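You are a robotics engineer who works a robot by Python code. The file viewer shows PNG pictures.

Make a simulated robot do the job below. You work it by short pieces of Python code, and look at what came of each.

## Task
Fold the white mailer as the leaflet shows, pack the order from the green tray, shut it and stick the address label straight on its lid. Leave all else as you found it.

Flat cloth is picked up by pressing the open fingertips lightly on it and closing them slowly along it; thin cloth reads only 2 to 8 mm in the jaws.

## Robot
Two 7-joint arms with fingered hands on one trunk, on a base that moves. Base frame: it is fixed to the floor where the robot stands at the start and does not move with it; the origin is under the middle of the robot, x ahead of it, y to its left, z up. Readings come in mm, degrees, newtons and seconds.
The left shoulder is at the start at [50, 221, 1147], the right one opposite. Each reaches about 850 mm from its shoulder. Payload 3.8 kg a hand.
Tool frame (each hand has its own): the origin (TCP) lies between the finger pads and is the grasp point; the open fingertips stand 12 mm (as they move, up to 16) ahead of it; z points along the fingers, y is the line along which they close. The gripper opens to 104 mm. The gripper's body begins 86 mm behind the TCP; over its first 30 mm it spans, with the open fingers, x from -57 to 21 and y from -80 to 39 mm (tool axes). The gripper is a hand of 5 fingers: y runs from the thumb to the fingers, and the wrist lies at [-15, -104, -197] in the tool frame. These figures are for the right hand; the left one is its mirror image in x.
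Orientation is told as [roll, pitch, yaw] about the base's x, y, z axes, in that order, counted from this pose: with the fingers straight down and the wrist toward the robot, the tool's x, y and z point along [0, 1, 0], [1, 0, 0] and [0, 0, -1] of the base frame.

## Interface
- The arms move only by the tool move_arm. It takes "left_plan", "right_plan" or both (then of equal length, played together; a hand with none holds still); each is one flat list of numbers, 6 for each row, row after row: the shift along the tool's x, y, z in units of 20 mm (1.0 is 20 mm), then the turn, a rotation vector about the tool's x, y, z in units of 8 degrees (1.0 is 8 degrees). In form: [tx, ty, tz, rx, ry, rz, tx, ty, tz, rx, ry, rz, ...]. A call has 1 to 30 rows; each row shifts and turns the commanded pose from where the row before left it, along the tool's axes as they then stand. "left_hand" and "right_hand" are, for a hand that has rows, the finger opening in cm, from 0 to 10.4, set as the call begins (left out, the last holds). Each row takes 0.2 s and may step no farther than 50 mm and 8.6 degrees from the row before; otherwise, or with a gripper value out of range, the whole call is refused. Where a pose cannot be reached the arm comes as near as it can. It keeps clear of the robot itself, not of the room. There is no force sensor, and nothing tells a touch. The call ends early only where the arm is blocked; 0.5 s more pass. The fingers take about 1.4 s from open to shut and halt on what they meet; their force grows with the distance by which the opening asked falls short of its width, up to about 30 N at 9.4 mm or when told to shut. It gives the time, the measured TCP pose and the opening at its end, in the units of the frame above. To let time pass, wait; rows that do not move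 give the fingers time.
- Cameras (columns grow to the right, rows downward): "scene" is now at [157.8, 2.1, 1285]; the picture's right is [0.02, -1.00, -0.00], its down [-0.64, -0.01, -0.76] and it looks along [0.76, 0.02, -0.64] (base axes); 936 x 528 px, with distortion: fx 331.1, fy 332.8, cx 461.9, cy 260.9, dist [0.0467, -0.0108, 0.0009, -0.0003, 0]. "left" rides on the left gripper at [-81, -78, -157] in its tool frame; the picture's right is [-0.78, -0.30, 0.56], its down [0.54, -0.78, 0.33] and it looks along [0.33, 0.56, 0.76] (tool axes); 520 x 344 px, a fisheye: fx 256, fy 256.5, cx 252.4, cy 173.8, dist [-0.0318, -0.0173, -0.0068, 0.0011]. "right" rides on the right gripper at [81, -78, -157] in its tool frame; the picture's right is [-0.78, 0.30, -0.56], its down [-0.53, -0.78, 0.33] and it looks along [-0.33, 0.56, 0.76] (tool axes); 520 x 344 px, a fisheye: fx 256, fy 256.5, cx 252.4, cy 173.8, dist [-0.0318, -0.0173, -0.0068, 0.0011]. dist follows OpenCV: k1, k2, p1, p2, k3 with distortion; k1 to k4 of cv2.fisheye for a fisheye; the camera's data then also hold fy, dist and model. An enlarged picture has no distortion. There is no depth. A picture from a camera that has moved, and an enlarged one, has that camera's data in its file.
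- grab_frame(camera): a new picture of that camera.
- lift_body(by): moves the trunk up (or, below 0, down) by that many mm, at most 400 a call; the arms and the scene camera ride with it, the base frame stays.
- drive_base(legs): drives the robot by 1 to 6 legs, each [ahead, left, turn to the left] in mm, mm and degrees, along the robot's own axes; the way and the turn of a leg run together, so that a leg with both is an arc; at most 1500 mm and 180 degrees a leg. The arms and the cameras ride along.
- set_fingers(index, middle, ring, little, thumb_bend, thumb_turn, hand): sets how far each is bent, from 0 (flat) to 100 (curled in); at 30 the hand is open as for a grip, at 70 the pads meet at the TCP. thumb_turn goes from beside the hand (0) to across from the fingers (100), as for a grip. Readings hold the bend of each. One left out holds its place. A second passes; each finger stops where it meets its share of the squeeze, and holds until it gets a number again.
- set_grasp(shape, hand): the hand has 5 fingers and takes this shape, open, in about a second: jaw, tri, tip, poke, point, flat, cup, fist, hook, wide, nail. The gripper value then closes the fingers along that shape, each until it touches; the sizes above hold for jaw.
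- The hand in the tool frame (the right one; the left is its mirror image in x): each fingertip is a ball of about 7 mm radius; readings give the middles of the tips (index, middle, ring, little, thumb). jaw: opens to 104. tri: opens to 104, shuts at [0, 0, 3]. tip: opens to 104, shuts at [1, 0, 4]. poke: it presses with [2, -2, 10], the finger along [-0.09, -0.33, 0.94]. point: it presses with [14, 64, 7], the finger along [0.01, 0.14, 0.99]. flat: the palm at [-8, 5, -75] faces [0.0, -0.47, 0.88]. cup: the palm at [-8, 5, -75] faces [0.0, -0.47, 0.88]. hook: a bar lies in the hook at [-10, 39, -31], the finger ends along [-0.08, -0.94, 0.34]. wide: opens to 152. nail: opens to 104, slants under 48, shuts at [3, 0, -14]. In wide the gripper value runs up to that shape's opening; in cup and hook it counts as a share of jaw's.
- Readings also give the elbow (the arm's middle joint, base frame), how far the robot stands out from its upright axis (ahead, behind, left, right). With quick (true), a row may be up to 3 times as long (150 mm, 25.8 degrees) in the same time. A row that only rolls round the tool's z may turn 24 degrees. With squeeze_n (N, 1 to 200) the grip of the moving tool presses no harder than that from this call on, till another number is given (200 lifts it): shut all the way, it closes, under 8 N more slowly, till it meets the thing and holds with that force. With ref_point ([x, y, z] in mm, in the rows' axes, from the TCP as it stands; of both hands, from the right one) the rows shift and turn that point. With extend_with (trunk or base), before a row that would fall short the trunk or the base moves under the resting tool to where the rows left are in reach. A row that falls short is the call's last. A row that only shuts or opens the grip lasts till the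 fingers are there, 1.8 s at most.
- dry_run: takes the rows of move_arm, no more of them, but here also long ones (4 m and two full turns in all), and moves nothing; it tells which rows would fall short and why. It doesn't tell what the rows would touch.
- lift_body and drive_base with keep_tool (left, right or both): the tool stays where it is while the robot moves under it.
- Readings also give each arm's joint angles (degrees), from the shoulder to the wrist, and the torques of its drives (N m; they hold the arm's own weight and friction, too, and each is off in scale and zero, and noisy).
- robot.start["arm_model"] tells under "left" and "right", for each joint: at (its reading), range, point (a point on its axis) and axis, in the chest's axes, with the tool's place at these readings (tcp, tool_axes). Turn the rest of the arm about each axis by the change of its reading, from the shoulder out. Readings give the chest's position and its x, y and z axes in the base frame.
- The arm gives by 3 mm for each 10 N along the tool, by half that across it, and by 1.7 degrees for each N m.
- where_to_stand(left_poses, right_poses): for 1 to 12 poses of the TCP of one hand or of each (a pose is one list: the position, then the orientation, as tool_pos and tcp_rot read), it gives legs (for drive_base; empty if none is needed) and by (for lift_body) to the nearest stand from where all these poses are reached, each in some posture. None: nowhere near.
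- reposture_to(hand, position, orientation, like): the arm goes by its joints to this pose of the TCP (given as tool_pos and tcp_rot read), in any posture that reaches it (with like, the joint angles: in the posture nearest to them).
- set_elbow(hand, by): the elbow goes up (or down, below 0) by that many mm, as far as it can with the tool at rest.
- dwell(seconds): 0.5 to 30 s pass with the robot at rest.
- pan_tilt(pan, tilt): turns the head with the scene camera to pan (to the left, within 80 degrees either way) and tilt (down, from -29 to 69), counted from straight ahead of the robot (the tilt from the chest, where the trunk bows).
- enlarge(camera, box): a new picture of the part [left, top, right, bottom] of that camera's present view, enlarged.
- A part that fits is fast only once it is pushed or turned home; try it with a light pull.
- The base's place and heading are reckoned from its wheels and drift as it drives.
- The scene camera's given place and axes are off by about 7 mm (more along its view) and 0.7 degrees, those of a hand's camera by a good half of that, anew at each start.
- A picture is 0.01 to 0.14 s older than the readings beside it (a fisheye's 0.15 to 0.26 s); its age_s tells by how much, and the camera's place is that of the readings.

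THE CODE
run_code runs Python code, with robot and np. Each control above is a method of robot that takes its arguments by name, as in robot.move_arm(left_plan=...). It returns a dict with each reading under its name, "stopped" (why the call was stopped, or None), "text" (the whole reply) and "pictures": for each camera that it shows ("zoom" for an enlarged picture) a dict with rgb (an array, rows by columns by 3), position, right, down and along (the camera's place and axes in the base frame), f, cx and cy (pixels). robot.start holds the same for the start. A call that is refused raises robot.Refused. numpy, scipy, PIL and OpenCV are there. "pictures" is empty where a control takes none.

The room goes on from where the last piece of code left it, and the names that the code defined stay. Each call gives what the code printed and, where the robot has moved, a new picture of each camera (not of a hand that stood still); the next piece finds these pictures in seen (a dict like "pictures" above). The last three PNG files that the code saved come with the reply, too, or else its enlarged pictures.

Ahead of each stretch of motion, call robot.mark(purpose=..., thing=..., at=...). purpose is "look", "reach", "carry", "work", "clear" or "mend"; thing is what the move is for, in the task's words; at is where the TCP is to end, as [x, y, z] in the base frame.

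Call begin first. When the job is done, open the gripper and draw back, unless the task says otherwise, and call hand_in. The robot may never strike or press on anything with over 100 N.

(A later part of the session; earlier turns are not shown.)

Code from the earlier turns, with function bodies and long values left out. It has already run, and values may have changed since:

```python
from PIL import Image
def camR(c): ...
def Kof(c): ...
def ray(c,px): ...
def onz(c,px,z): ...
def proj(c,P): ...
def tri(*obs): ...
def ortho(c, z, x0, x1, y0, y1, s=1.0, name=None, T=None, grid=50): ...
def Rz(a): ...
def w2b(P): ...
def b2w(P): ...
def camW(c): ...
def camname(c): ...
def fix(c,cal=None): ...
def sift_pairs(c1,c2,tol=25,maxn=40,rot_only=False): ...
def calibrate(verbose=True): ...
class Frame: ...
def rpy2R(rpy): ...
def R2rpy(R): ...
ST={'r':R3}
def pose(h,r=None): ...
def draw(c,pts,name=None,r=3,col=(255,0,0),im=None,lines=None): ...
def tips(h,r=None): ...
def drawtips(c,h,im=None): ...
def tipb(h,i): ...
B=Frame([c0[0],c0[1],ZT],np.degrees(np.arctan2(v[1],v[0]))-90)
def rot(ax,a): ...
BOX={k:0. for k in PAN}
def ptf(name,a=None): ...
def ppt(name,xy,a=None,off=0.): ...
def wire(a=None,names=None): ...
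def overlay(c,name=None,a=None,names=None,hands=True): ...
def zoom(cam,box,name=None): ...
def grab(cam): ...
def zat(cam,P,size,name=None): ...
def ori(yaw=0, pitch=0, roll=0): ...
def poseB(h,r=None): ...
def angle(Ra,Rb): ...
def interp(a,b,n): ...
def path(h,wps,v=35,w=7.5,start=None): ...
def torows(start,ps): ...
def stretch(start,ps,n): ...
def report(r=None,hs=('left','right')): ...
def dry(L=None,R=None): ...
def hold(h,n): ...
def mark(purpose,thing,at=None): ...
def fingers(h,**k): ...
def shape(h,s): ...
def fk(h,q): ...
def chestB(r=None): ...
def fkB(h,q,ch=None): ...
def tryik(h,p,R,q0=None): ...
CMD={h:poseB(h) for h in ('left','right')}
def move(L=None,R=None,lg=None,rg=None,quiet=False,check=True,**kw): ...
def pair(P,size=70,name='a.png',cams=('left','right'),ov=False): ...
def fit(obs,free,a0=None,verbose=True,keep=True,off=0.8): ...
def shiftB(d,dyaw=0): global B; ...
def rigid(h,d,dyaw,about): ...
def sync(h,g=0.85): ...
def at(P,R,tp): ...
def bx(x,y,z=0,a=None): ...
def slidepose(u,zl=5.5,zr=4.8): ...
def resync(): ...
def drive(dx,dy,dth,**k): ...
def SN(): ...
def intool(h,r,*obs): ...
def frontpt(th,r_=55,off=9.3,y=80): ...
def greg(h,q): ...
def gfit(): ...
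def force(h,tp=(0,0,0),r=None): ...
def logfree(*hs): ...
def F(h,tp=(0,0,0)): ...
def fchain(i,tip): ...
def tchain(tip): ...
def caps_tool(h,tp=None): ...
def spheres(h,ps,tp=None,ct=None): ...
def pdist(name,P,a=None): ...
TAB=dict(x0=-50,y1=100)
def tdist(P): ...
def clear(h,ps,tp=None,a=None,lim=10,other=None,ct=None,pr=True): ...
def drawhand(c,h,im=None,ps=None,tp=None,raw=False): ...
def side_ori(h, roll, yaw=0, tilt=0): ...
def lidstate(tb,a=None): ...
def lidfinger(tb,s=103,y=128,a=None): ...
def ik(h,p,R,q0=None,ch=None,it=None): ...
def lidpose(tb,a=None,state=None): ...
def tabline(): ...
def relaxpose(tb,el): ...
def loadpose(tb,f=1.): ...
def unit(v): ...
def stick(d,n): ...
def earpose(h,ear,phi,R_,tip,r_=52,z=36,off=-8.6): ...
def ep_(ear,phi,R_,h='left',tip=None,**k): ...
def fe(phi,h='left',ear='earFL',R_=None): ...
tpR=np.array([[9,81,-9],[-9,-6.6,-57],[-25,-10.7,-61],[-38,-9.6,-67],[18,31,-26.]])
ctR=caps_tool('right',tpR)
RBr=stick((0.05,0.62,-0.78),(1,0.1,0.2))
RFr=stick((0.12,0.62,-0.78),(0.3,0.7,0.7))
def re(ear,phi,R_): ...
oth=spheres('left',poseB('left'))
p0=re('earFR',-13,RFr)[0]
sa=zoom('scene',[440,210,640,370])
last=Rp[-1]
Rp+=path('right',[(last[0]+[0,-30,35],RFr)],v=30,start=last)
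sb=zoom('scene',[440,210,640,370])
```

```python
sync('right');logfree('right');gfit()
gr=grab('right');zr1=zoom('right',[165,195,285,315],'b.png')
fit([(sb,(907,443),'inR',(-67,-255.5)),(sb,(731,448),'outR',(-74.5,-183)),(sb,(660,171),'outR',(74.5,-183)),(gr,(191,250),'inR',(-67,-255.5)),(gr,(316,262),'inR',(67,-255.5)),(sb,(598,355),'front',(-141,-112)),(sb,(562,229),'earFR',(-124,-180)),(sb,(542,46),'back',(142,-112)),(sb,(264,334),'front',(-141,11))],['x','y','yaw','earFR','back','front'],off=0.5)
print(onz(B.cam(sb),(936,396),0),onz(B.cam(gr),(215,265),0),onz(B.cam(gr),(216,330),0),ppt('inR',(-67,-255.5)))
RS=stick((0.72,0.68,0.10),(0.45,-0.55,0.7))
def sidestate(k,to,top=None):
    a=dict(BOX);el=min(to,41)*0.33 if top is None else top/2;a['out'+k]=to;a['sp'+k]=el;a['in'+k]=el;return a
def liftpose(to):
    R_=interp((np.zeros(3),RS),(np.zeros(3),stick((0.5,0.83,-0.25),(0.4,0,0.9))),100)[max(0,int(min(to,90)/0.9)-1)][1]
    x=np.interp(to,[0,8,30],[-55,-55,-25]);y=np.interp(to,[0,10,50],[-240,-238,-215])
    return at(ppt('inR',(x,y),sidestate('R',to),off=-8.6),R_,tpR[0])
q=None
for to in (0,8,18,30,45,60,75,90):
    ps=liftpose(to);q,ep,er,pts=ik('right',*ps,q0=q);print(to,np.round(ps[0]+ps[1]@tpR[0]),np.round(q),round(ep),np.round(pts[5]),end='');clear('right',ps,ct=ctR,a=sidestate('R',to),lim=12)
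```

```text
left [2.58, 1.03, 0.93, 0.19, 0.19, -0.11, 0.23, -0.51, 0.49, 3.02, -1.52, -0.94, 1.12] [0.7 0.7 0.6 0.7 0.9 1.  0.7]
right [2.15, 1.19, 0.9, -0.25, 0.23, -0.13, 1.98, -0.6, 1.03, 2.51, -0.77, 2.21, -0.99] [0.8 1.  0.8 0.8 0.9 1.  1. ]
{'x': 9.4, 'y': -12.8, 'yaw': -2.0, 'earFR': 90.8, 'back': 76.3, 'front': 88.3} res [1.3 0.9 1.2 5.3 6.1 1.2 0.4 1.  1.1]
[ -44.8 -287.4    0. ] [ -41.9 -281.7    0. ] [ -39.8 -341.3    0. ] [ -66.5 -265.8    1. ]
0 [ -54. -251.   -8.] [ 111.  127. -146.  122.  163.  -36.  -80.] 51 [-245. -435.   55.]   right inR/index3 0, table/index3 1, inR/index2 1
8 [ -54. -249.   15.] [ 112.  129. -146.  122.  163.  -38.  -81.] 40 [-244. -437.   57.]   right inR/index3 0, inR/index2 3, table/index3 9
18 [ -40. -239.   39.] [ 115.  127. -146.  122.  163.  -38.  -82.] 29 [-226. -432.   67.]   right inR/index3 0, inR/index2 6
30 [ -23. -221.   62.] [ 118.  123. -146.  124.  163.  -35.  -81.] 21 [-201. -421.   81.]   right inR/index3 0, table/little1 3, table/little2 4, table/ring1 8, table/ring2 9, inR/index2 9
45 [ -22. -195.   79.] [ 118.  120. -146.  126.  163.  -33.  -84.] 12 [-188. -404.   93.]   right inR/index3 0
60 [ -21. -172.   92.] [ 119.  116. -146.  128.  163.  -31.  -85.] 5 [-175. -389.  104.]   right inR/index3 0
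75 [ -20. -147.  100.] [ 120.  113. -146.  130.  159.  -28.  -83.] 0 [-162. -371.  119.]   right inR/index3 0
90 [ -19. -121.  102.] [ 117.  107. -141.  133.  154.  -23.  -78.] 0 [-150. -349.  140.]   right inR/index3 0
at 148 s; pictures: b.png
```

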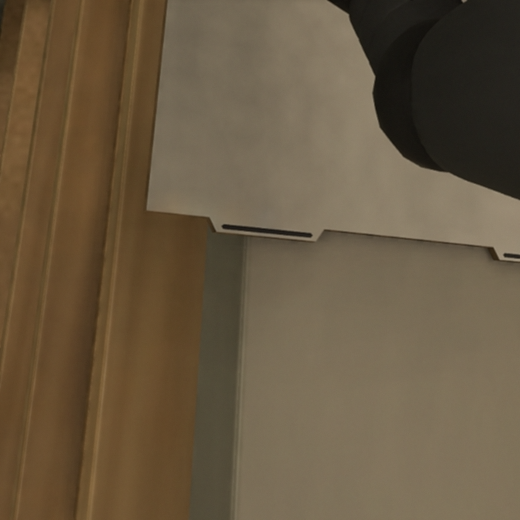

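```python
TAB.update(x0=-44)
seedR=[10,45,-10,120,130,-40,-60]
for d,n_ in [((0.72,0.68,0.10),(0.45,-0.55,0.7)),((0.6,0.8,0.0),(0.7,-0.5,0.4)),((0.45,0.89,0.0),(0.85,-0.4,0.2)),((0.6,0.8,-0.1),(0.8,-0.6,0.0))]:
    R_=stick(d,n_);ps=at(ppt('inR',(-58,-240),off=-12),R_,tpR[0]);q,ep,er,pts=ik('right',*ps,q0=seedR);print(d,n_,np.round(q),round(ep),np.round(pts[5]),np.round(pts[3]),end='');clear('right',ps,ct=ctR,lim=12)
    Rp=path('right',[(ps[0]+[-35,-50,40],R_),(ps[0]+[-25,-30,0],R_),ps],v=35);print('    ',len(Rp),dry(R=Rp).split('\n')[0])
```

```text
(0.72, 0.68, 0.1) (0.45, -0.55, 0.7) [-33.  16.  24. 100. 134. -66. -71.] 0 [-250. -422.  -70.] [-524. -310.   75.]   right inR/index3 4, inR/index2 5, table/index3 6
     15 every row is in reach
(0.6, 0.8, 0.0) (0.7, -0.5, 0.4) [-35.  27.  22. 101. 135. -69. -47.] 0 [-230. -449.  -42.] [-515. -360.   96.]   right inR/index2 3, inR/index3 4, table/index3 6
     16 every row is in reach
(0.45, 0.89, 0.0) (0.85, -0.4, 0.2) [-31.  36.  19.  95. 138. -76. -35.] 0 [-199. -473.  -39.] [-484. -394.  104.]   right inR/index2 2, inR/index3 4, table/index3 6
     17 every row is in reach
(0.6, 0.8, -0.1) (0.8, -0.6, 0.0) [-42.  30.  25. 109. 134. -63. -19.] 0 [-240. -442.   -9.] [-534. -371.  121.]   right inR/index2 1, inR/index3 2, table/index3 6
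     18 every row is in reach
at 148 s; pictures: scene
```

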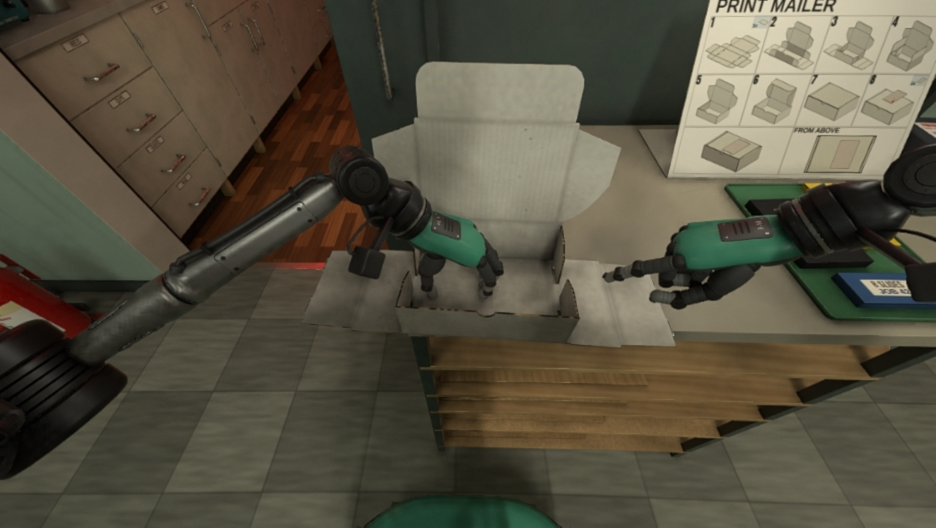

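```python
RS=stick((0.7,0.7,0.04),(0.6,-0.6,0.5));RS2=stick((0.55,0.8,-0.25),(0.5,-0.1,0.8))
def liftpose(to,top=None):
    R_=interp((np.zeros(3),RS),(np.zeros(3),RS2),100)[int(np.interp(to,[10,80],[0,99]))][1]
    x=np.interp(to,[0,15,45],[-58,-57,-30]);y=np.interp(to,[0,10,55],[-240,-238,-212])
    return at(ppt('inR',(x,y),sidestate('R',to,top),off=-8.6),R_,tpR[0])
ins=at(ppt('inR',(-58,-240),off=-13),RS,tpR[0])
Rp=path('right',[at((-70,-235,70),interp(CMD['right'],ins,2)[0][1],tpR[0]),(ins[0]+[-38,-32,30],RS),(ins[0]+[-24,-22,-1],RS),ins+(12,)],v=32)
for ps in Rp: clear('right',ps,ct=ctR,lim=12)
for to in (8,18,30,45,60,75,90): clear('right',liftpose(to),ct=ctR,a=sidestate('R',to),lim=10)
mark('reach','right side panel of the white mailer',ins[0])
r=move(R=Rp)
z=pair(B.frm(tips('right'))[0],80,cams=('scene','right'),ov=True)
```

```text
right 
   right 
   right 
   right 
   right 
   right 
   right 
   right 
   right 
   right 
   right 
   right 
   right 
   right 
   right inR/index3 7
   right inR/index3 5, inR/index2 9
   right inR/index2 5, inR/index3 5, table/index3 6
   right inR/index3 0, inR/index2 3
   right inR/index3 0, inR/index2 6
   right inR/index3 0, inR/index2 9
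   right inR/index3 0
   right inR/index3 0
   right inR/index3 0
   right inR/index3 0
STOPPED stopped in row 17 (right hand): the arm was blocked; the commanded pose is now the measured one ['stopped in row 17 (right hand): the arm was blocked; the commanded pose is now the measured one']
left tcp [ 7.8 28.5 12.8] err [ 5.5 -2.9 13.3] rot [-0.4 -0.   0.2] gap 59.3 bend [47.0, 47.0, 47.0, 47.0, 48.0, 100.0]
   tips [ 4.2 -7.6  9. ] [20.4 -8.3  9.6] [37.3 -7.  12.3] [52.2 -9.2 25.1] [ 5.9 66.9 10.3] 
   q [53.2, 35.7, -52.3, 109.8, 76.9, -74.6, -30.5] tau [10.81, 0.86, 5.55, 3.78, 0.03, 0.54, -0.04]
right tcp [-161.4 -278.9  -17.3] err [0. 0. 0.] rot [0. 0. 0.] gap 44.2 bend [11.0, 100.0, 100.0, 99.0, 100.0, 87.0]
   tips [ -84.1 -292.7   16.4] [-174.  -335.6   -6.7] [-170.8 -345.8  -15.8] [-167.3 -353.3  -25.7] [-142.9 -294.7   19.9] 
   q [124.8, 147.8, -147.7, 113.6, 148.3, -60.3, -59.4] tau [-3.12, -4.5, 5.46, 5.02, 0.94, -0.5, -0.18]
t 153.9 stopped stopped in row 17 (right hand): the arm was blocked; the commanded pose is now the measured one
Traceback (most recent call last):
  File "code90", line 12, in <module>
    r=move(R=Rp)
  File "code26", line 20, in move
    report(); raise RuntimeError('stopped')
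              ^^^^^^^^^^^^^^^^^^^^^^^^^^^^^
RuntimeError: stopped
at 154 s; pictures: scene, right
```

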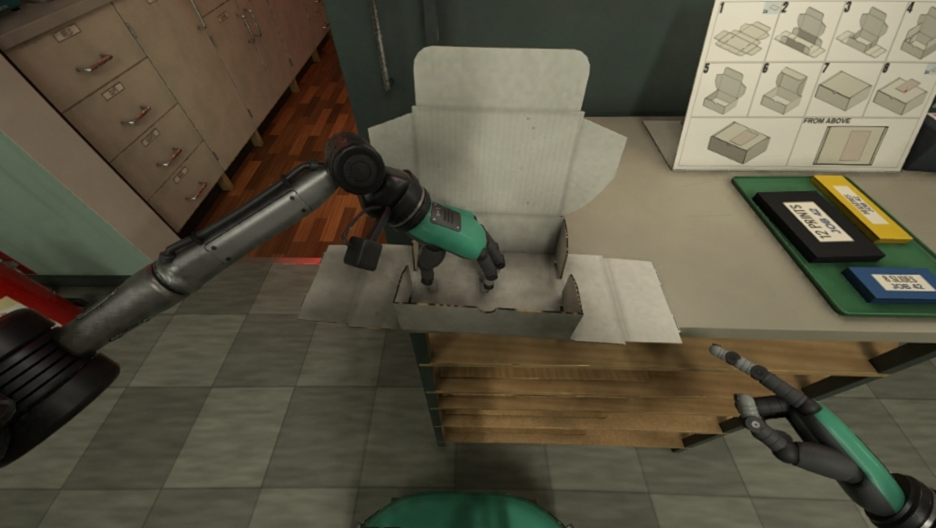

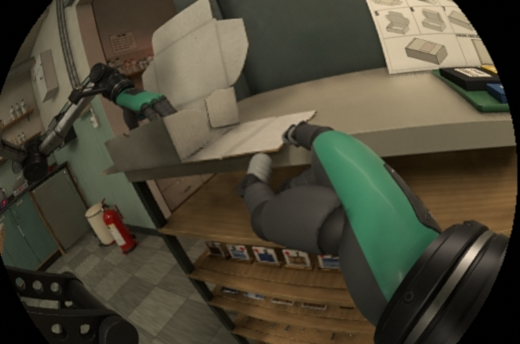

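```python
ST['r']=r=robot.dwell(seconds=0.5);resync();report();print(B.frm(r['right_elbow']),chestB()[0],r['trunk travel left (down, up)'])
q0=np.array(r['right_joint angles'])
for off in ([-45,-40,25],[-60,-60,60]):
    tg=(ins[0]+off,RS);q1,ep,er,pts=ik('right',*tg,q0=seedR);print(np.round(q1),ep)
    for u in np.linspace(0,1,9):
        p,R,pts,_=fkB('right',q0+(q1-q0)*u);print(np.round(p),'tip',np.round(p+R@tpR[0]),'elbow',np.round(pts[3]),end='');clear('right',(p,R),ct=ctR,lim=40)
```

```text
left tcp [ 6.4 28.7 12.6] err [0. 0. 0.] rot [0. 0. 0.] gap 59.3 bend [47.0, 47.0, 47.0, 47.0, 48.0, 100.0]
   tips [ 2.8 -7.4  8.7] [19.  -8.   9.4] [35.9 -6.7 12.1] [50.8 -8.9 25. ] [ 5.8 66.5  9.3] 
   q [53.1, 35.7, -52.4, 109.9, 76.8, -74.5, -30.5] tau [10.87, 1.01, 5.81, 4.12, 0.25, 0.52, 0.0]
right tcp [-162.7 -278.5  -17.7] err [0. 0. 0.] rot [0. 0. 0.] gap 44.2 bend [11.0, 100.0, 100.0, 99.0, 100.0, 87.0]
   tips [ -85.4 -292.3   16.1] [-175.2 -335.2   -7.2] [-172.1 -345.3  -16.2] [-168.5 -352.8  -26.1] [-144.3 -294.3   19.6] 
   q [124.8, 147.8, -147.8, 113.6, 148.3, -60.3, -59.4] tau [-1.72, -4.3, 5.33, 4.69, 0.83, -0.43, -0.13]
t 154.4 stopped None
[-562.5 -384.9  163.3] [-404.6    7.9  299.4] [-224.0, 233.0]
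[-42.  15.  36. 108. 134. -74. -50.] 0.009333666602441792
[-161. -278.  -16.] tip [ -91. -281.   26.] elbow [-559. -385.  165.]   right inR/index3 30
[-177. -357.    1.] tip [-106. -330.   30.] elbow [-527. -452.  260.]   right 
[-147. -356.   21.] tip [ -87. -304.   39.] elbow [-448. -492.  313.]   right 
[-114. -287.   20.] tip [ -73. -218.   38.] elbow [-360. -506.  305.]   right table/little1 27, table/little2 28, inR/index3 29, spR/index3 33, table/ring1 34, inR/ring1 35, table/ring2 35, inR/middle1 35, inR/ring2 36
[-103. -189.   20.] tip [ -77. -118.   50.] elbow [-303. -496.  245.]   right front/index3 -2, earFR/index3 -2, front/index2 3, earFR/index2 3, outR/ring1 19, spR/ring1 19, inR/ring1 19, outR/ring2 20, spR/ring2 20
[-102. -114.   36.] tip [-77. -53.  85.] elbow [-301. -468.  162.]   right earFR/middle1 -10, earFR/ring1 -10, front/middle1 -9, earFR/little1 -8, earFR/ring2 -7, earFR/little2 -7, front/middle2 -5, earFR/middle2 -3, front/ring1 -1
[ -92. -103.   49.] tip [-55. -62. 109.] elbow [-357. -425.   92.]   right earFR/ring1 -10, earFR/ring2 -9, earFR/middle2 -9, front/middle2 -7, earFR/little1 -6, earFR/middle1 -6, earFR/little2 -5, front/middle1 -5, front/middle3 4
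[ -96. -166.   24.] tip [ -41. -150.   82.] elbow [-453. -371.   65.]   right inR/little2 -6, inR/little3 -5, inR/palm 1, inR/little1 3, inR/ring2 4, spR/little1 5, spR/ring2 5, table/palm 6, spR/little2 6
[-170. -281.  -31.] tip [-102. -291.   13.] elbow [-558. -306.   98.]   right inR/index3 37
[-44.  12.  43. 111. 134. -79. -44.] 0.010547631405554626
[-161. -278.  -16.] tip [ -91. -281.   26.] elbow [-559. -385.  165.]   right inR/index3 30
[-176. -354.    7.] tip [-104. -327.   36.] elbow [-526. -453.  261.]   right 
[-145. -348.   31.] tip [ -86. -294.   49.] elbow [-445. -493.  313.]   right 
[-114. -273.   35.] tip [ -75. -203.   53.] elbow [-356. -506.  304.]   right inR/ring1 38, inR/ring2 39, table/little1 40
[-107. -175.   41.] tip [ -84. -104.   73.] elbow [-300. -495.  241.]   right front/index2 6, front/index3 7, earFR/index2 8, earFR/index3 10, front/index1 20, earFR/index1 21, front/thumb3 35, earFR/thumb3 36, front/middle1 38
[-107. -109.   65.] tip [-85. -48. 116.] elbow [-301. -465.  157.]   right front/ring2 -3, earFR/ring2 -3, front/ring1 -3, earFR/little2 -3, earFR/little1 -1, earFR/ring1 1, front/middle2 7, earFR/little3 7, earFR/ring3 8
[ -96. -110.   81.] tip [-61. -70. 143.] elbow [-362. -421.   87.]   right earFR/ring1 9, earFR/ring2 9, earFR/little1 10, earFR/little2 11, front/ring2 11, front/ring1 12, front/middle2 16, earFR/middle2 17, earFR/ring3 18
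[-103. -184.   55.] tip [ -49. -169.  115.] elbow [-461. -365.   64.]   right inR/little2 25, inR/little3 26, inR/little1 34, inR/ring2 34, inR/palm 35, inR/ring3 36, table/palm 37, table/little2 37, table/little1 38
[-185. -301.    4.] tip [-117. -311.   48.] elbow [-566. -298.  103.]   right
at 154 s; pictures: scene
```

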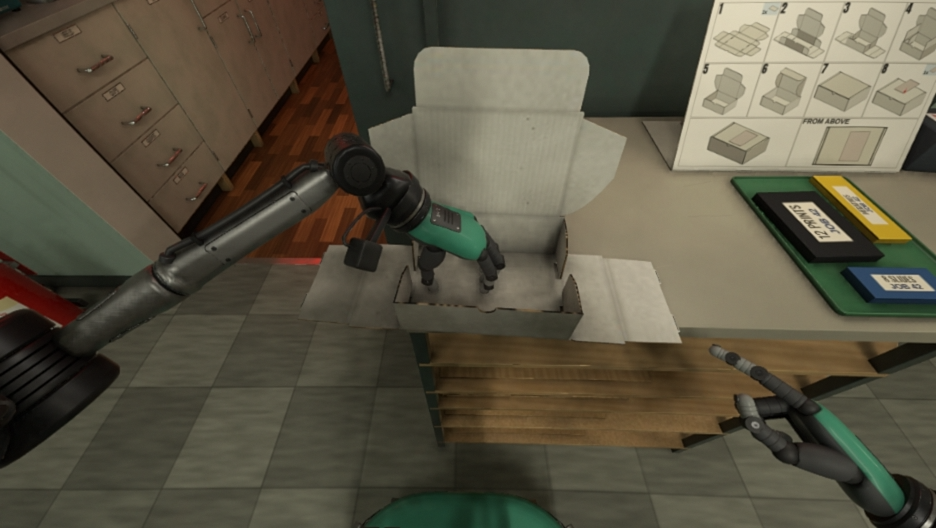

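```python
oth=spheres('left',poseB('left'))
def jclear(h,q0,q1,ct):
    m=1e9;dev=0;p0=fkB(h,q0)[0];p1=fkB(h,q1)[0]
    for u in np.linspace(0,1,13):
        p,R,pts,_=fkB(h,q0+(q1-q0)*u);c=clear(h,(p,R),ct=ct,lim=150,pr=False,other=oth);m=min([m]+list(c.values()));dev=max(dev,np.linalg.norm(p-p0-(p1-p0)*u))
    return round(m),round(dev)
for off in ([-60,-130,70],[-70,-160,100],[-90,-120,90],[-40,-150,120],[-100,-180,60]):
    tg=(ins[0]+off,RS)
    for sd in (seedR,[-10,60,0,110,140,-50,-50]):
        q1,ep,er,pts=ik('right',*tg,q0=sd);print(off,np.round(q1),round(ep),jclear('right',q0,q1,ctR))
```

```text
[-60, -130, 70] [-39.  19.  50. 100. 137. -86. -42.] 0 (28, 228)
[-60, -130, 70] [-41.  20.  49. 100. 139. -84. -43.] 0 (25, 224)
[-70, -160, 100] [-39.  21.  56.  99. 139. -90. -37.] 0 (30, 237)
[-70, -160, 100] [-40.  22.  55.  99. 141. -89. -38.] 0 (30, 234)
[-90, -120, 90] [-43.  14.  54. 106. 138. -88. -39.] 0 (28, 238)
[-90, -120, 90] [-44.  15.  53. 106. 139. -87. -41.] 0 (24, 235)
[-40, -150, 120] [-36.  22.  55. 103. 138. -85. -32.] 0 (30, 232)
[-40, -150, 120] [-38.  23.  54. 103. 140. -84. -34.] 0 (30, 228)
[-100, -180, 60] [-40.  23.  53.  88. 141. -95. -45.] 0 (18, 237)
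[-100, -180, 60] [-41.  24.  52.  88. 142. -94. -46.] 0 (15, 233)
at 154 s; pictures: none, as the robot has not moved
```

```python
tg=(ins[0]+[-42,-38,25],RS);q2=ik('right',*tg,q0=[-25,35,10,108,140,-60,-55])[0];print(np.round(q2))
for dq in ([0,0,0,0,0,0,0],[-10,15,0,0,0,0,0],[-15,18,10,-5,0,0,0],[-10,20,0,-10,0,0,0],[-20,25,0,-10,0,0,0]):
    qm=(q0+q2)/2+np.array(dq);p,R,pts,_=fkB('right',qm);print(np.round(qm),np.round(p),np.round(pts[3]),jclear('right',q0,qm,ctR),jclear('right',qm,q2,ctR))
```

```text
[-42.  14.  35. 108. 133. -74. -50.]
[ 42.  81. -56. 111. 141. -67. -55.] [-102. -188.   20.] [-303. -496.  245.] (-2, 128) (-10, 150)
[ 32.  96. -56. 111. 141. -67. -55.] [-155. -286.  -14.] [-342. -505.  306.] (19, 118) (-9, 165)
[ 27.  99. -46. 106. 141. -67. -55.] [-111. -332.    4.] [-343. -504.  324.] (0, 134) (-10, 153)
[ 32. 101. -56. 101. 141. -67. -55.] [-128. -380.  -17.] [-352. -504.  330.] (9, 124) (-19, 177)
[ 22. 106. -56. 101. 141. -67. -55.] [-189. -414.  -36.] [-352. -500.  353.] (30, 122) (-15, 182)
at 154 s; pictures: none, as the robot has not moved
```

```python
def quickclear(h,qa,qb,pts_t):
    m=1e9;dev=0;zmin=1e9;pa=fkB(h,qa)[0];pb=fkB(h,qb)[0]
    for u in np.linspace(0.1,1,8):
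        p,R,pts,_=fkB(h,qa+(qb-qa)*u);P=p+pts_t[0]@R.T
        d=np.maximum(np.c_[-75-P[:,0],P[:,2]-72,-270-P[:,1]],0);m=min(m,(np.linalg.norm(d,axis=1)-pts_t[1]).min())
        d=np.maximum(np.c_[-48-P[:,0],P[:,2]-25],0);m=min(m,(np.linalg.norm(d,axis=1)-pts_t[1]).min())
        m=min(m,(P[:,0]-pts_t[1]).min()+330 if False else m);dev=max(dev,np.linalg.norm(p-pa-(pb-pa)*u));zmin=min(zmin,p[2]-min(pa[2],pb[2]))
    return m,dev,zmin
Pt,Rt,_=spheres('right',(np.zeros(3),np.eye(3)),ct=ctR);pts_t=(Pt[::6],Rt[::6])
rng=np.random.default_rng(0);best=[]
for i in range(500):
    qm=(q0+q2)/2+rng.normal(0,1,7)*[22,14,22,10,12,15,15];qm[4]=min(qm[4],160)
    a_=quickclear('right',q0,qm,pts_t)
    if a_[0]<25 or a_[1]>170 or a_[2]<-40: continue
    b_=quickclear('right',qm,q2,pts_t)
    if b_[1]>170 or b_[2]<-40: continue
    best.append((min(a_[0],b_[0]),a_,b_,qm))
best.sort(key=lambda b:-b[0])
for b in best[:5]: print(np.round(b[1]),np.round(b[2]),np.round(b[3]),np.round(fkB('right',b[3])[0]))
```

```text
[ 80. 100. -11.] [ 29. 146.  -7.] [-20.  83. -50. 118. 134. -87. -79.] [-489. -228.   -3.]
[ 60. 135.  -9.] [19. 74.  0.] [-27.  65. -28. 107. 151. -75. -28.] [-310. -137.  -29.]
[ 79. 152.  -5.] [ 14. 132.   7.] [-24.  70. -52. 106. 150. -52. -57.] [-430. -124. -124.]
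[56. 85. -2.] [ 11. 165.   0.] [ 14.  60. -71. 127. 138. -83. -64.] [-427.  -82.   60.]
[66. 79. -3.] [  7. 165.  -0.] [ 13.  94. -67. 120. 144. -82. -51.] [-373. -239.   13.]
at 154 s; pictures: none, as the robot has not moved
```

```python
best=[]
for a1,a2 in [(110,-20),(100,-30),(90,-35),(80,-40)]:
  for s_ in (-25,-35,-45):
    for j4 in (100,110):
        qa=np.array([a1,90,s_-a1,j4,142,-60,-55.]);qb=np.array([a2,90,s_-a2,j4,142,-60,-55.])
        if qa[2]<-146: continue
        c=[quickclear('right',x,y,pts_t) for x,y in ((q0,qa),(qa,qb),(qb,q2))];c2=quickclear('right',q0,qb,pts_t)
        print(a1,a2,s_,j4,np.round(fkB('right',qb)[0]),np.round(c).tolist(),'direct',np.round(c2))
```

```text
110 -20 -25 100 [ -92. -308.  -52.] [[-14.0, 30.0, 0.0], [-14.0, 0.0, 0.0], [-14.0, 57.0, 0.0]] direct [-14. 183.  -0.]
110 -20 -25 110 [-126. -245.  -30.] [[-12.0, 23.0, 0.0], [-12.0, 0.0, 0.0], [-12.0, 60.0, -0.0]] direct [-12. 174.  -0.]
110 -20 -35 100 [-156. -310.  -93.] [[8.0, 14.0, 0.0], [8.0, 0.0, 0.0], [-7.0, 81.0, 4.0]] direct [  5. 174.  -0.]
110 -20 -35 110 [-186. -247.  -66.] [[20.0, 7.0, 0.0], [20.0, 0.0, 0.0], [-9.0, 81.0, 6.0]] direct [ 20. 166.   0.]
100 -30 -25 100 [ -92. -308.  -52.] [[-14.0, 46.0, 0.0], [-14.0, 0.0, 0.0], [-14.0, 34.0, 1.0]] direct [-14. 190.  -0.]
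100 -30 -25 110 [-126. -245.  -30.] [[-12.0, 39.0, 0.0], [-12.0, 0.0, 0.0], [-11.0, 40.0, -0.0]] direct [-12. 181.  -0.]
100 -30 -35 100 [-156. -310.  -93.] [[8.0, 29.0, 0.0], [8.0, 0.0, 0.0], [-5.0, 58.0, 4.0]] direct [  2. 182.   0.]
100 -30 -35 110 [-186. -247.  -66.] [[20.0, 23.0, 0.0], [20.0, 0.0, 0.0], [-1.0, 61.0, 6.0]] direct [ 20. 173.   0.]
100 -30 -45 100 [-226. -311. -122.] [[33.0, 12.0, 0.0], [53.0, 0.0, 0.0], [7.0, 82.0, 5.0]] direct [ 31. 173.  -0.]
100 -30 -45 110 [-251. -248.  -91.] [[30.0, 8.0, 0.0], [61.0, 0.0, 0.0], [7.0, 82.0, 6.0]] direct [ 42. 164.  -0.]
90 -35 -25 100 [ -92. -308.  -52.] [[-14.0, 62.0, 0.0], [-14.0, 0.0, 0.0], [-14.0, 23.0, 1.0]] direct [-14. 193.  -0.]
90 -35 -25 110 [-126. -245.  -30.] [[-12.0, 55.0, 0.0], [-12.0, 0.0, 0.0], [-10.0, 31.0, -0.0]] direct [-12. 184.   0.]
90 -35 -35 100 [-156. -310.  -93.] [[8.0, 45.0, 0.0], [8.0, 0.0, 0.0], [-1.0, 47.0, 5.0]] direct [  0. 186.  -0.]
90 -35 -35 110 [-186. -247.  -66.] [[20.0, 39.0, 0.0], [20.0, 0.0, 0.0], [2.0, 51.0, 6.0]] direct [ 18. 177.  -0.]
90 -35 -45 100 [-226. -311. -122.] [[38.0, 27.0, 0.0], [53.0, 0.0, 0.0], [10.0, 71.0, 6.0]] direct [ 29. 177.   0.]
90 -35 -45 110 [-251. -248.  -91.] [[34.0, 23.0, 0.0], [61.0, 0.0, 0.0], [10.0, 72.0, 6.0]] direct [ 40. 168.   0.]
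80 -40 -25 100 [ -92. -308.  -52.] [[-14.0, 77.0, 0.0], [-14.0, 0.0, 0.0], [-14.0, 11.0, 2.0]] direct [-14. 196.  -0.]
80 -40 -25 110 [-126. -245.  -30.] [[-12.0, 69.0, 0.0], [-12.0, 0.0, 0.0], [-10.0, 23.0, -0.0]] direct [-12. 187.   0.]
80 -40 -35 100 [-156. -310.  -93.] [[8.0, 61.0, 0.0], [8.0, 0.0, 0.0], [2.0, 35.0, 5.0]] direct [ -3. 190.   0.]
80 -40 -35 110 [-186. -247.  -66.] [[20.0, 54.0, 0.0], [20.0, 0.0, 0.0], [5.0, 41.0, 6.0]] direct [ 16. 181.  -0.]
80 -40 -45 100 [-226. -311. -122.] [[42.0, 43.0, 0.0], [53.0, 0.0, 0.0], [13.0, 60.0, 6.0]] direct [ 26. 181.   0.]
80 -40 -45 110 [-251. -248.  -91.] [[38.0, 38.0, 0.0], [61.0, 0.0, 0.0], [13.0, 62.0, 6.0]] direct [ 38. 172.  -0.]
at 154 s; pictures: none, as the robot has not moved
```

```python
qb=np.array([-30,88,-14,108,142,-60,-55.]);tg=(ins[0]+[-62,-45,0],RS);q2=ik('right',*tg,q0=[-35,25,20,108,140,-60,-55])[0]
print(np.round(q2),jclear('right',q0,qb,ctR),jclear('right',qb,q2,ctR))
def repost(h,ps,like):
    r=robot.reposture_to(hand=h,position=[float(x) for x in B.to(ps[0])],orientation=[float(x) for x in R2rpy(B.R@ps[1])],like=[float(x) for x in like]);ST['r']=r;CMD[h]=ps;report(hs=[h]);return r
mark('mend','right side panel of the white mailer',tg[0])
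r=repost('right',fkB('right',qb)[:2],qb)
qn=np.array(r['right_joint angles']);print(jclear('right',qn,q2,ctR))
```

```text
[-41.  13.  35. 102. 133. -78. -54.] (30, 167) (17, 76)
right tcp [-239.2 -251.3  -97.7] err [ 0.7  0.5 -0.7] rot [ 0.   0.1 -0.1] gap 44.2 bend [11.0, 100.0, 100.0, 99.0, 100.0, 87.0]
   tips [-180.3 -190.  -106.1] [-197.2 -285.6  -74.3] [-188.8 -293.6  -82.2] [-182.5 -300.1  -91.4] [-209.5 -229.1  -73.1] 
   q [-16.7, 87.1, -27.3, 107.0, 141.5, -60.4, -54.7] tau [4.67, 8.16, 4.69, 2.77, 0.63, -0.5, -0.03]
t 160.4 stopped None
(4, 102)
at 160 s; pictures: scene, right
```

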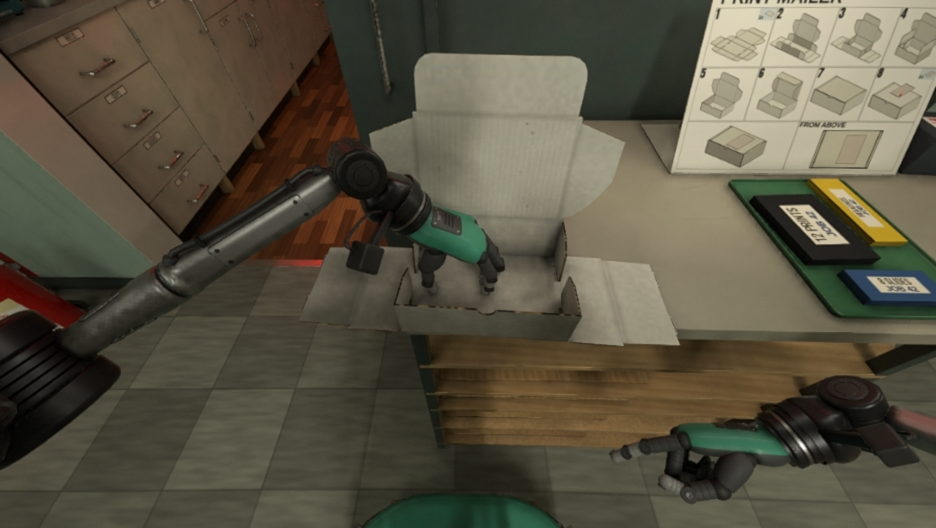

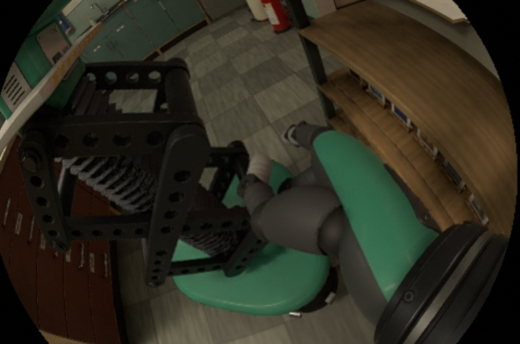

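```python
r=robot.set_elbow(hand='right',by=-190);ST['r']=r;resync();report();F('left',(0,0,4));print(B.frm(r['right_elbow']))
Rp=path('right',[(ins[0]+[-45,-35,-4],RS),(ins[0]+[-24,-22,-1],RS),ins+(12,)],v=32)
q=None
for ps in Rp:
    q,ep,er,pts=ik('right',*ps,q0=q);print(np.round(q),end='');clear('right',ps,ct=ctR,lim=20)
sa=zoom('scene',[380,200,700,380]);_=overlay(sa,'a.png')
```

```text
left tcp [ 6.2 28.7 13. ] err [0. 0. 0.] rot [0. 0. 0.] gap 63.3 bend [47.0, 46.0, 47.0, 47.0, 45.0, 100.0]
   tips [ 2.  -8.1  9.1] [20.8 -8.8  9.6] [35.7 -6.9 12.4] [50.5 -9.1 25.3] [ 4.2 66.5  9.3] 
   q [53.0, 35.6, -53.0, 109.3, 76.7, -74.1, -31.0] tau [10.02, 1.12, 3.86, 2.95, -0.08, -0.07, 0.02]
right tcp [-239.4 -251.4  -97.8] err [0. 0. 0.] rot [0. 0. 0.] gap 44.2 bend [11.0, 100.0, 100.0, 99.0, 100.0, 87.0]
   tips [-180.3 -190.3 -106. ] [-197.7 -285.9  -74.4] [-189.2 -293.8  -82.2] [-183.  -300.4  -91.4] [-209.8 -229.4  -73.1] 
   q [-23.8, 30.5, 19.7, 107.0, 91.2, -106.2, -32.7] tau [2.27, 5.67, 4.1, 5.67, 0.9, -0.3, -0.11]
t 162.5 stopped None
left force [-0.3 -0.2 -7.5]
[-465.5 -371.6   72.1]
[-30.  38.  19. 106. 102. -94. -36.]   right 
[-34.  39.  22. 106. 108. -89. -38.]   right 
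[-36.  36.  25. 105. 112. -87. -41.]   right 
[-37.  31.  27. 105. 114. -86. -42.]   right 
[-37.  26.  30. 104. 116. -85. -44.]   right 
[-36.  21.  33. 103. 118. -85. -45.]   right 
[-35.  16.  35. 103. 119. -85. -46.]   right 
[-34.  11.  37. 102. 121. -84. -47.]   right 
[-33.   6.  39. 102. 122. -83. -48.]   right 
[-31.   5.  37. 103. 120. -80. -46.]   right inR/index3 13
[-30.   5.  36. 104. 119. -79. -46.]   right inR/index3 7, inR/index2 18
[-30.   5.  35. 105. 119. -78. -46.]   right inR/index3 5, inR/index2 9, table/index3 14
[-29.   5.  33. 105. 118. -76. -45.]   right inR/index2 5, inR/index3 5, table/index3 6, table/index2 18, inR/index1 19
at 162 s; pictures: scene, left, a.png
```

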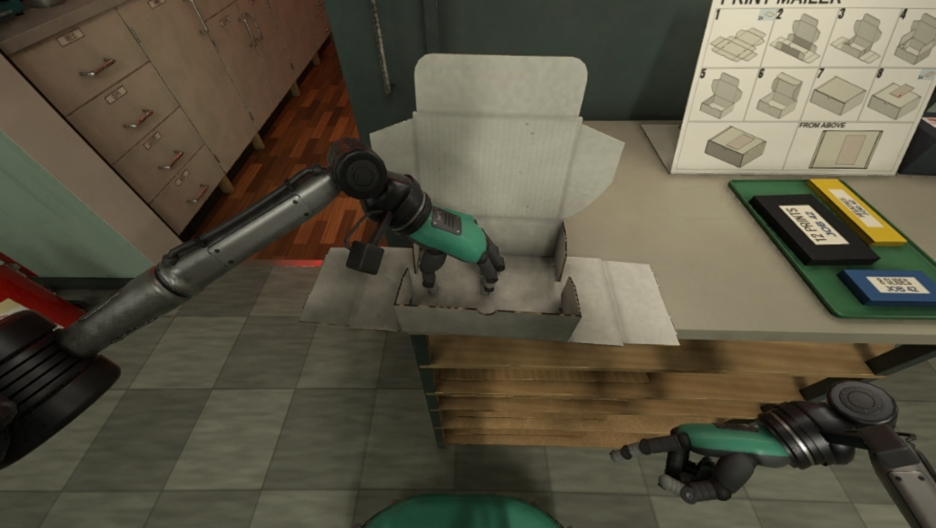

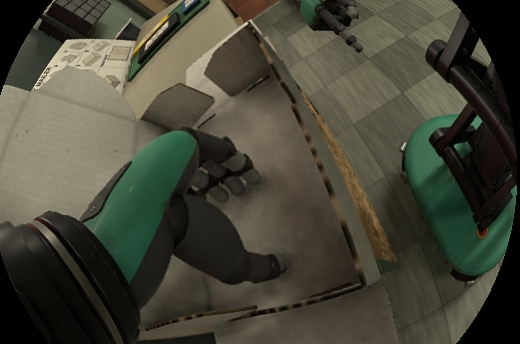

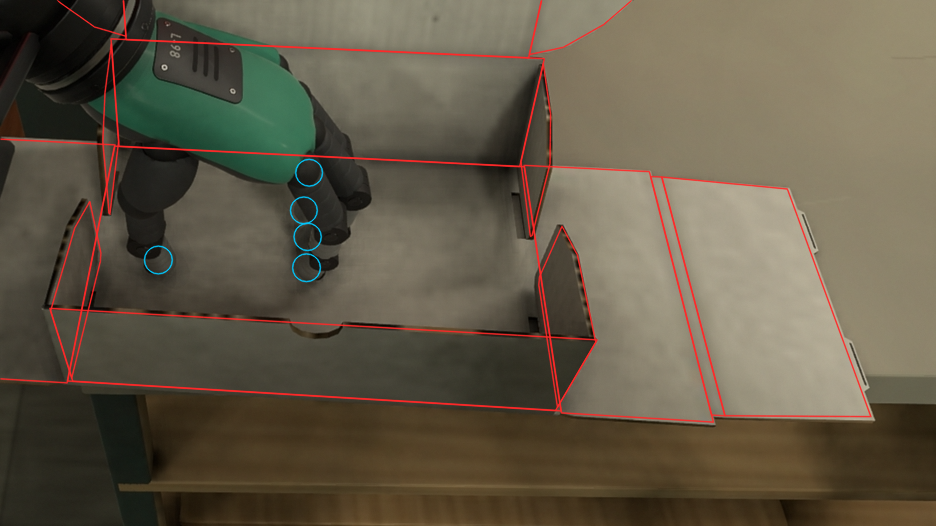

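```python
mark('reach','right side panel of the white mailer',ins[0])
r=move(path('left',[(CMD['left'][0]+[0,0,-9],None,3)]),Rp);F('left',(0,0,4));F('right',tpR[0])
z=pair(B.frm(tips('right'))[0],80,cams=('scene','right'),ov=True)
```

```text
left tcp [ 6.7 28.1 13.1] err [ 0.5 -0.6  9.1] rot [-0.3 -0.3 -0.1] gap 59.9 bend [47.0, 47.0, 47.0, 47.0, 47.0, 100.0]
   tips [ 2.4 -8.6  9.4] [19.3 -8.3  9.4] [36.1 -7.5 12.9] [50.8 -9.7 25.8] [ 4.3 67.2 10.2] 
   q [52.9, 35.6, -52.9, 109.3, 76.5, -73.8, -31.1] tau [3.85, 3.59, -1.09, 0.2, -0.95, -1.08, -0.01]
right tcp [-127.  -240.9  -55.3] err [-1.7 -0.3  0.8] rot [ 0.1 -0.4  0.2] gap 43.3 bend [12.0, 100.0, 100.0, 99.0, 100.0, 87.0]
   tips [ -52.7 -258.6  -19.6] [-141.8 -297.8  -50.9] [-138.6 -307.2  -60.8] [-134.8 -313.8  -71.2] [-110.8 -260.8  -19. ] 
   q [-32.8, 11.3, 29.0, 104.9, 125.1, -71.0, -49.1] tau [-0.03, 2.63, 3.05, 6.51, 1.04, -0.01, -0.2]
t 166.3 stopped None
left force [ -0.1  -1.3 -22.4]
right force [ 0.4 -0.3 -0.1]
at 166 s; pictures: scene, right, left, a.png
```

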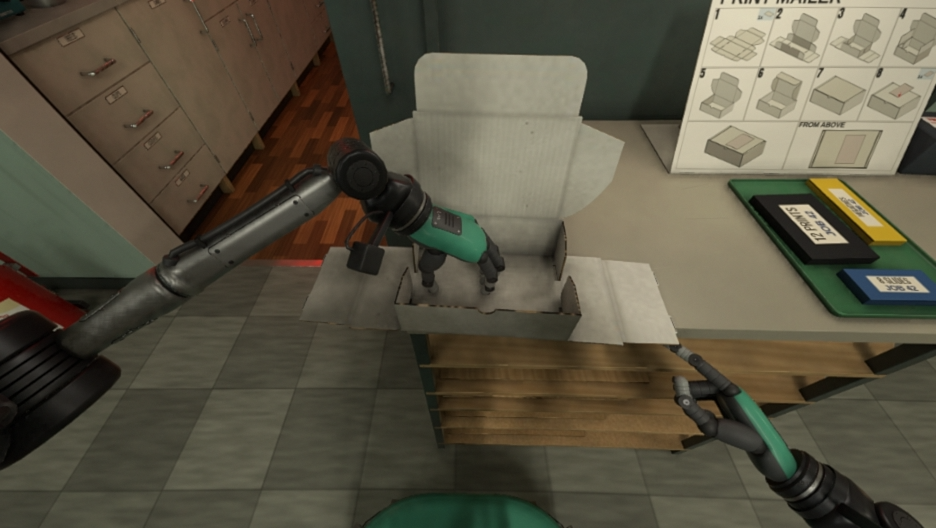

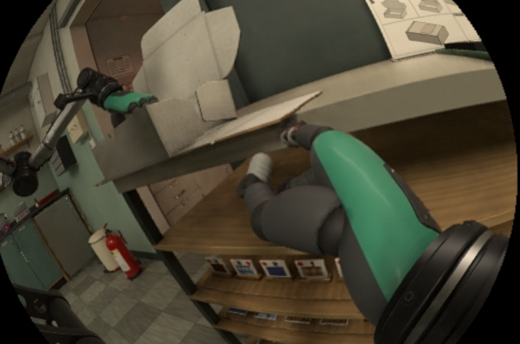

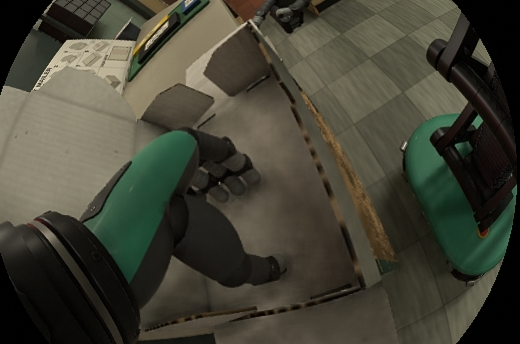

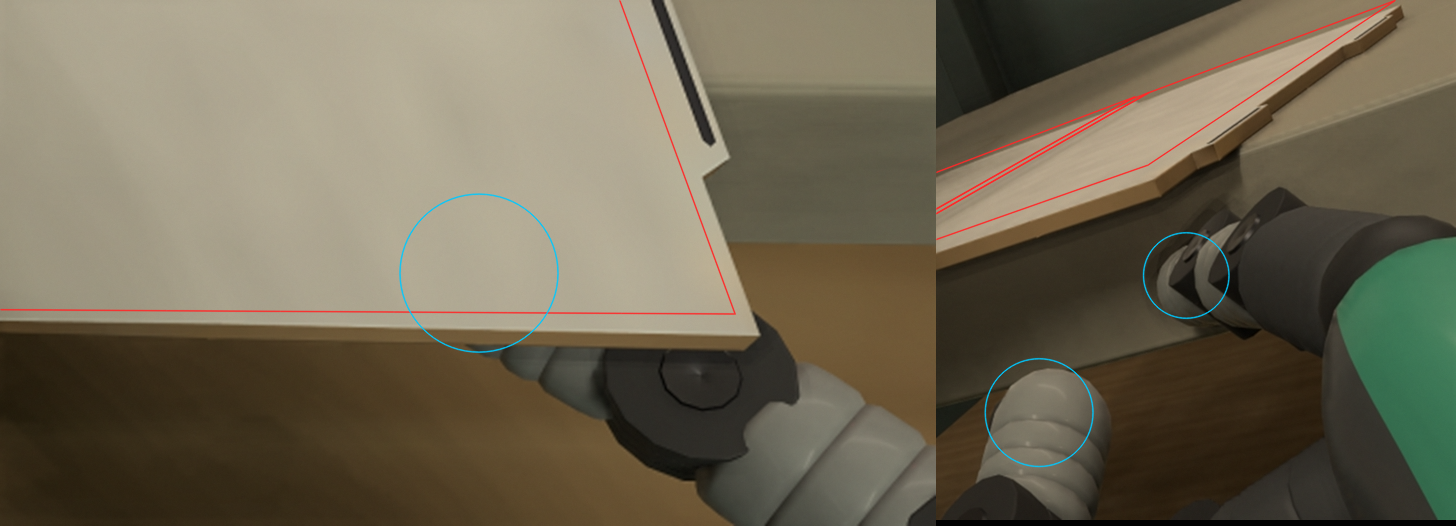

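```python
print(ST['r']['right_fingertips'][0]);tpR[0]=ST['r']['right_fingertips'][0];ctR=caps_tool('right',tpR)
mark('work','right side wall of the white mailer',liftpose(90)[0])
r=move(R=path('right',[liftpose(t) for t in (2,8,15,22,30,38,46)],v=18));F('right',tpR[0]);print(r['right_fingertips'][0])
sa=zoom('scene',[420,180,740,380]);_=overlay(sa,'a.png',sidestate('R',46))
```

```text
[-3.7, 83.3, -12.5]
right tcp [ -98.1 -195.    35.1] err [0.1 0.5 0. ] rot [0.1 0.1 0.5] gap 44.7 bend [11.0, 100.0, 100.0, 99.0, 100.0, 87.0]
   tips [ -24.8 -194.9   79.3] [-107.2 -250.    54.5] [-101.9 -261.2   48. ] [ -96.3 -269.9   40.2] [ -84.  -201.9   76.7] 
   q [-36.6, 21.7, 29.3, 128.9, 114.7, -58.3, -38.2] tau [-0.62, 2.57, 3.69, 7.09, 1.02, 0.23, -0.13]
t 168.3 stopped None
right force [-1.7 -0.9  0.3]
[-6.4, 84.2, -14.3]
at 168 s; pictures: scene, right, a.png
```

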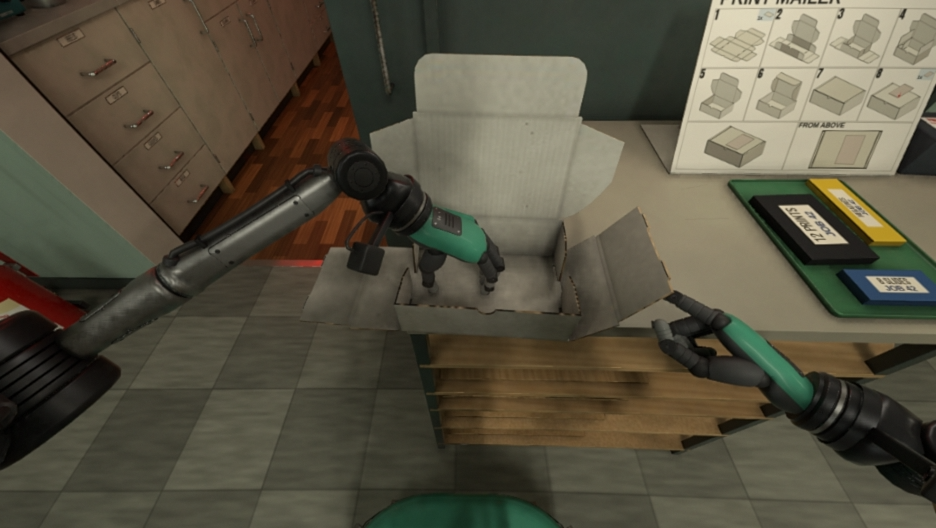

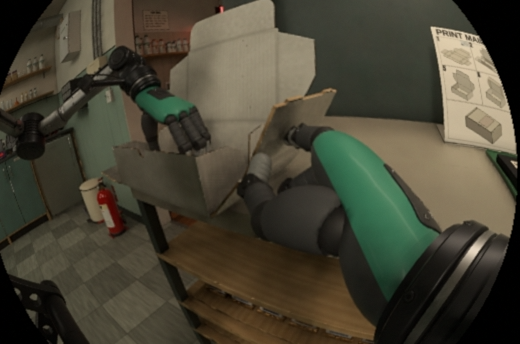

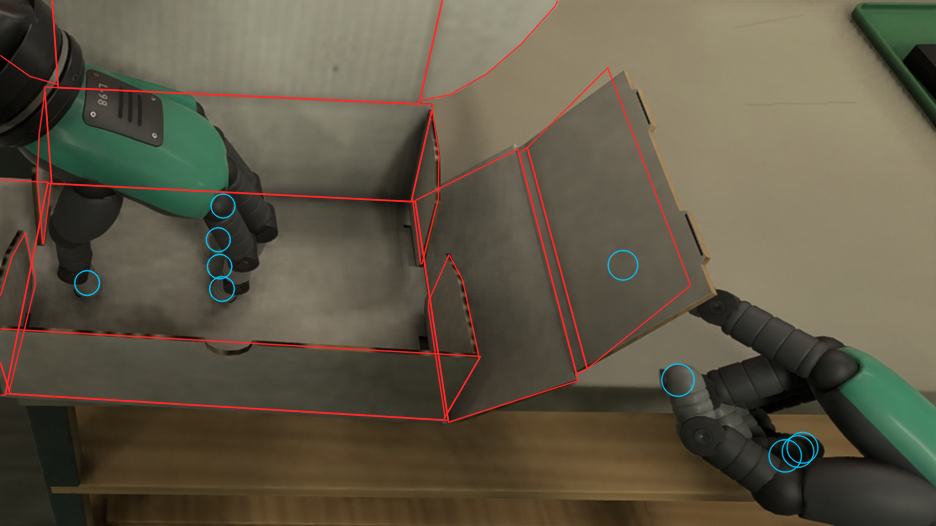

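```python
tpR[0]=ST['r']['right_fingertips'][0];ctR=caps_tool('right',tpR)
r=move(R=path('right',[liftpose(t,14) for t in (55,64,73,82,90,97)],v=18));F('right',tpR[0]);print(r['right_fingertips'][0])
sa=zoom('scene',[420,180,740,380]);_=overlay(sa,'a.png',sidestate('R',90,20))
za=zat('right',bx(-60,-115,50),170);zb=zat('left',bx(0,-115,50),220);Image.fromarray(np.hstack([za['rgb'],zb['rgb']])).save('b.png')
```

```text
right tcp [ -93.8 -138.9   51.9] err [-2.1 -2.1  1. ] rot [ 0.  -0.1 -0.2] gap 44.2 bend [12.0, 100.0, 100.0, 99.0, 100.0, 87.0]
   tips [ -26.3 -118.6  100.5] [-100.2 -187.4   84.9] [ -93.3 -199.2   82.2] [ -86.1 -208.9   77.6] [ -84.  -132.8   94.8] 
   q [-35.3, 31.3, 22.5, 141.0, 95.7, -49.5, -30.0] tau [0.76, 2.58, 2.88, 7.8, 0.94, 0.53, -0.17]
t 170.1 stopped None
right force [-0.8  1.7  0.7]
[-6.4, 84.2, -14.3]
at 170 s; pictures: scene, right, a.png, b.png
```

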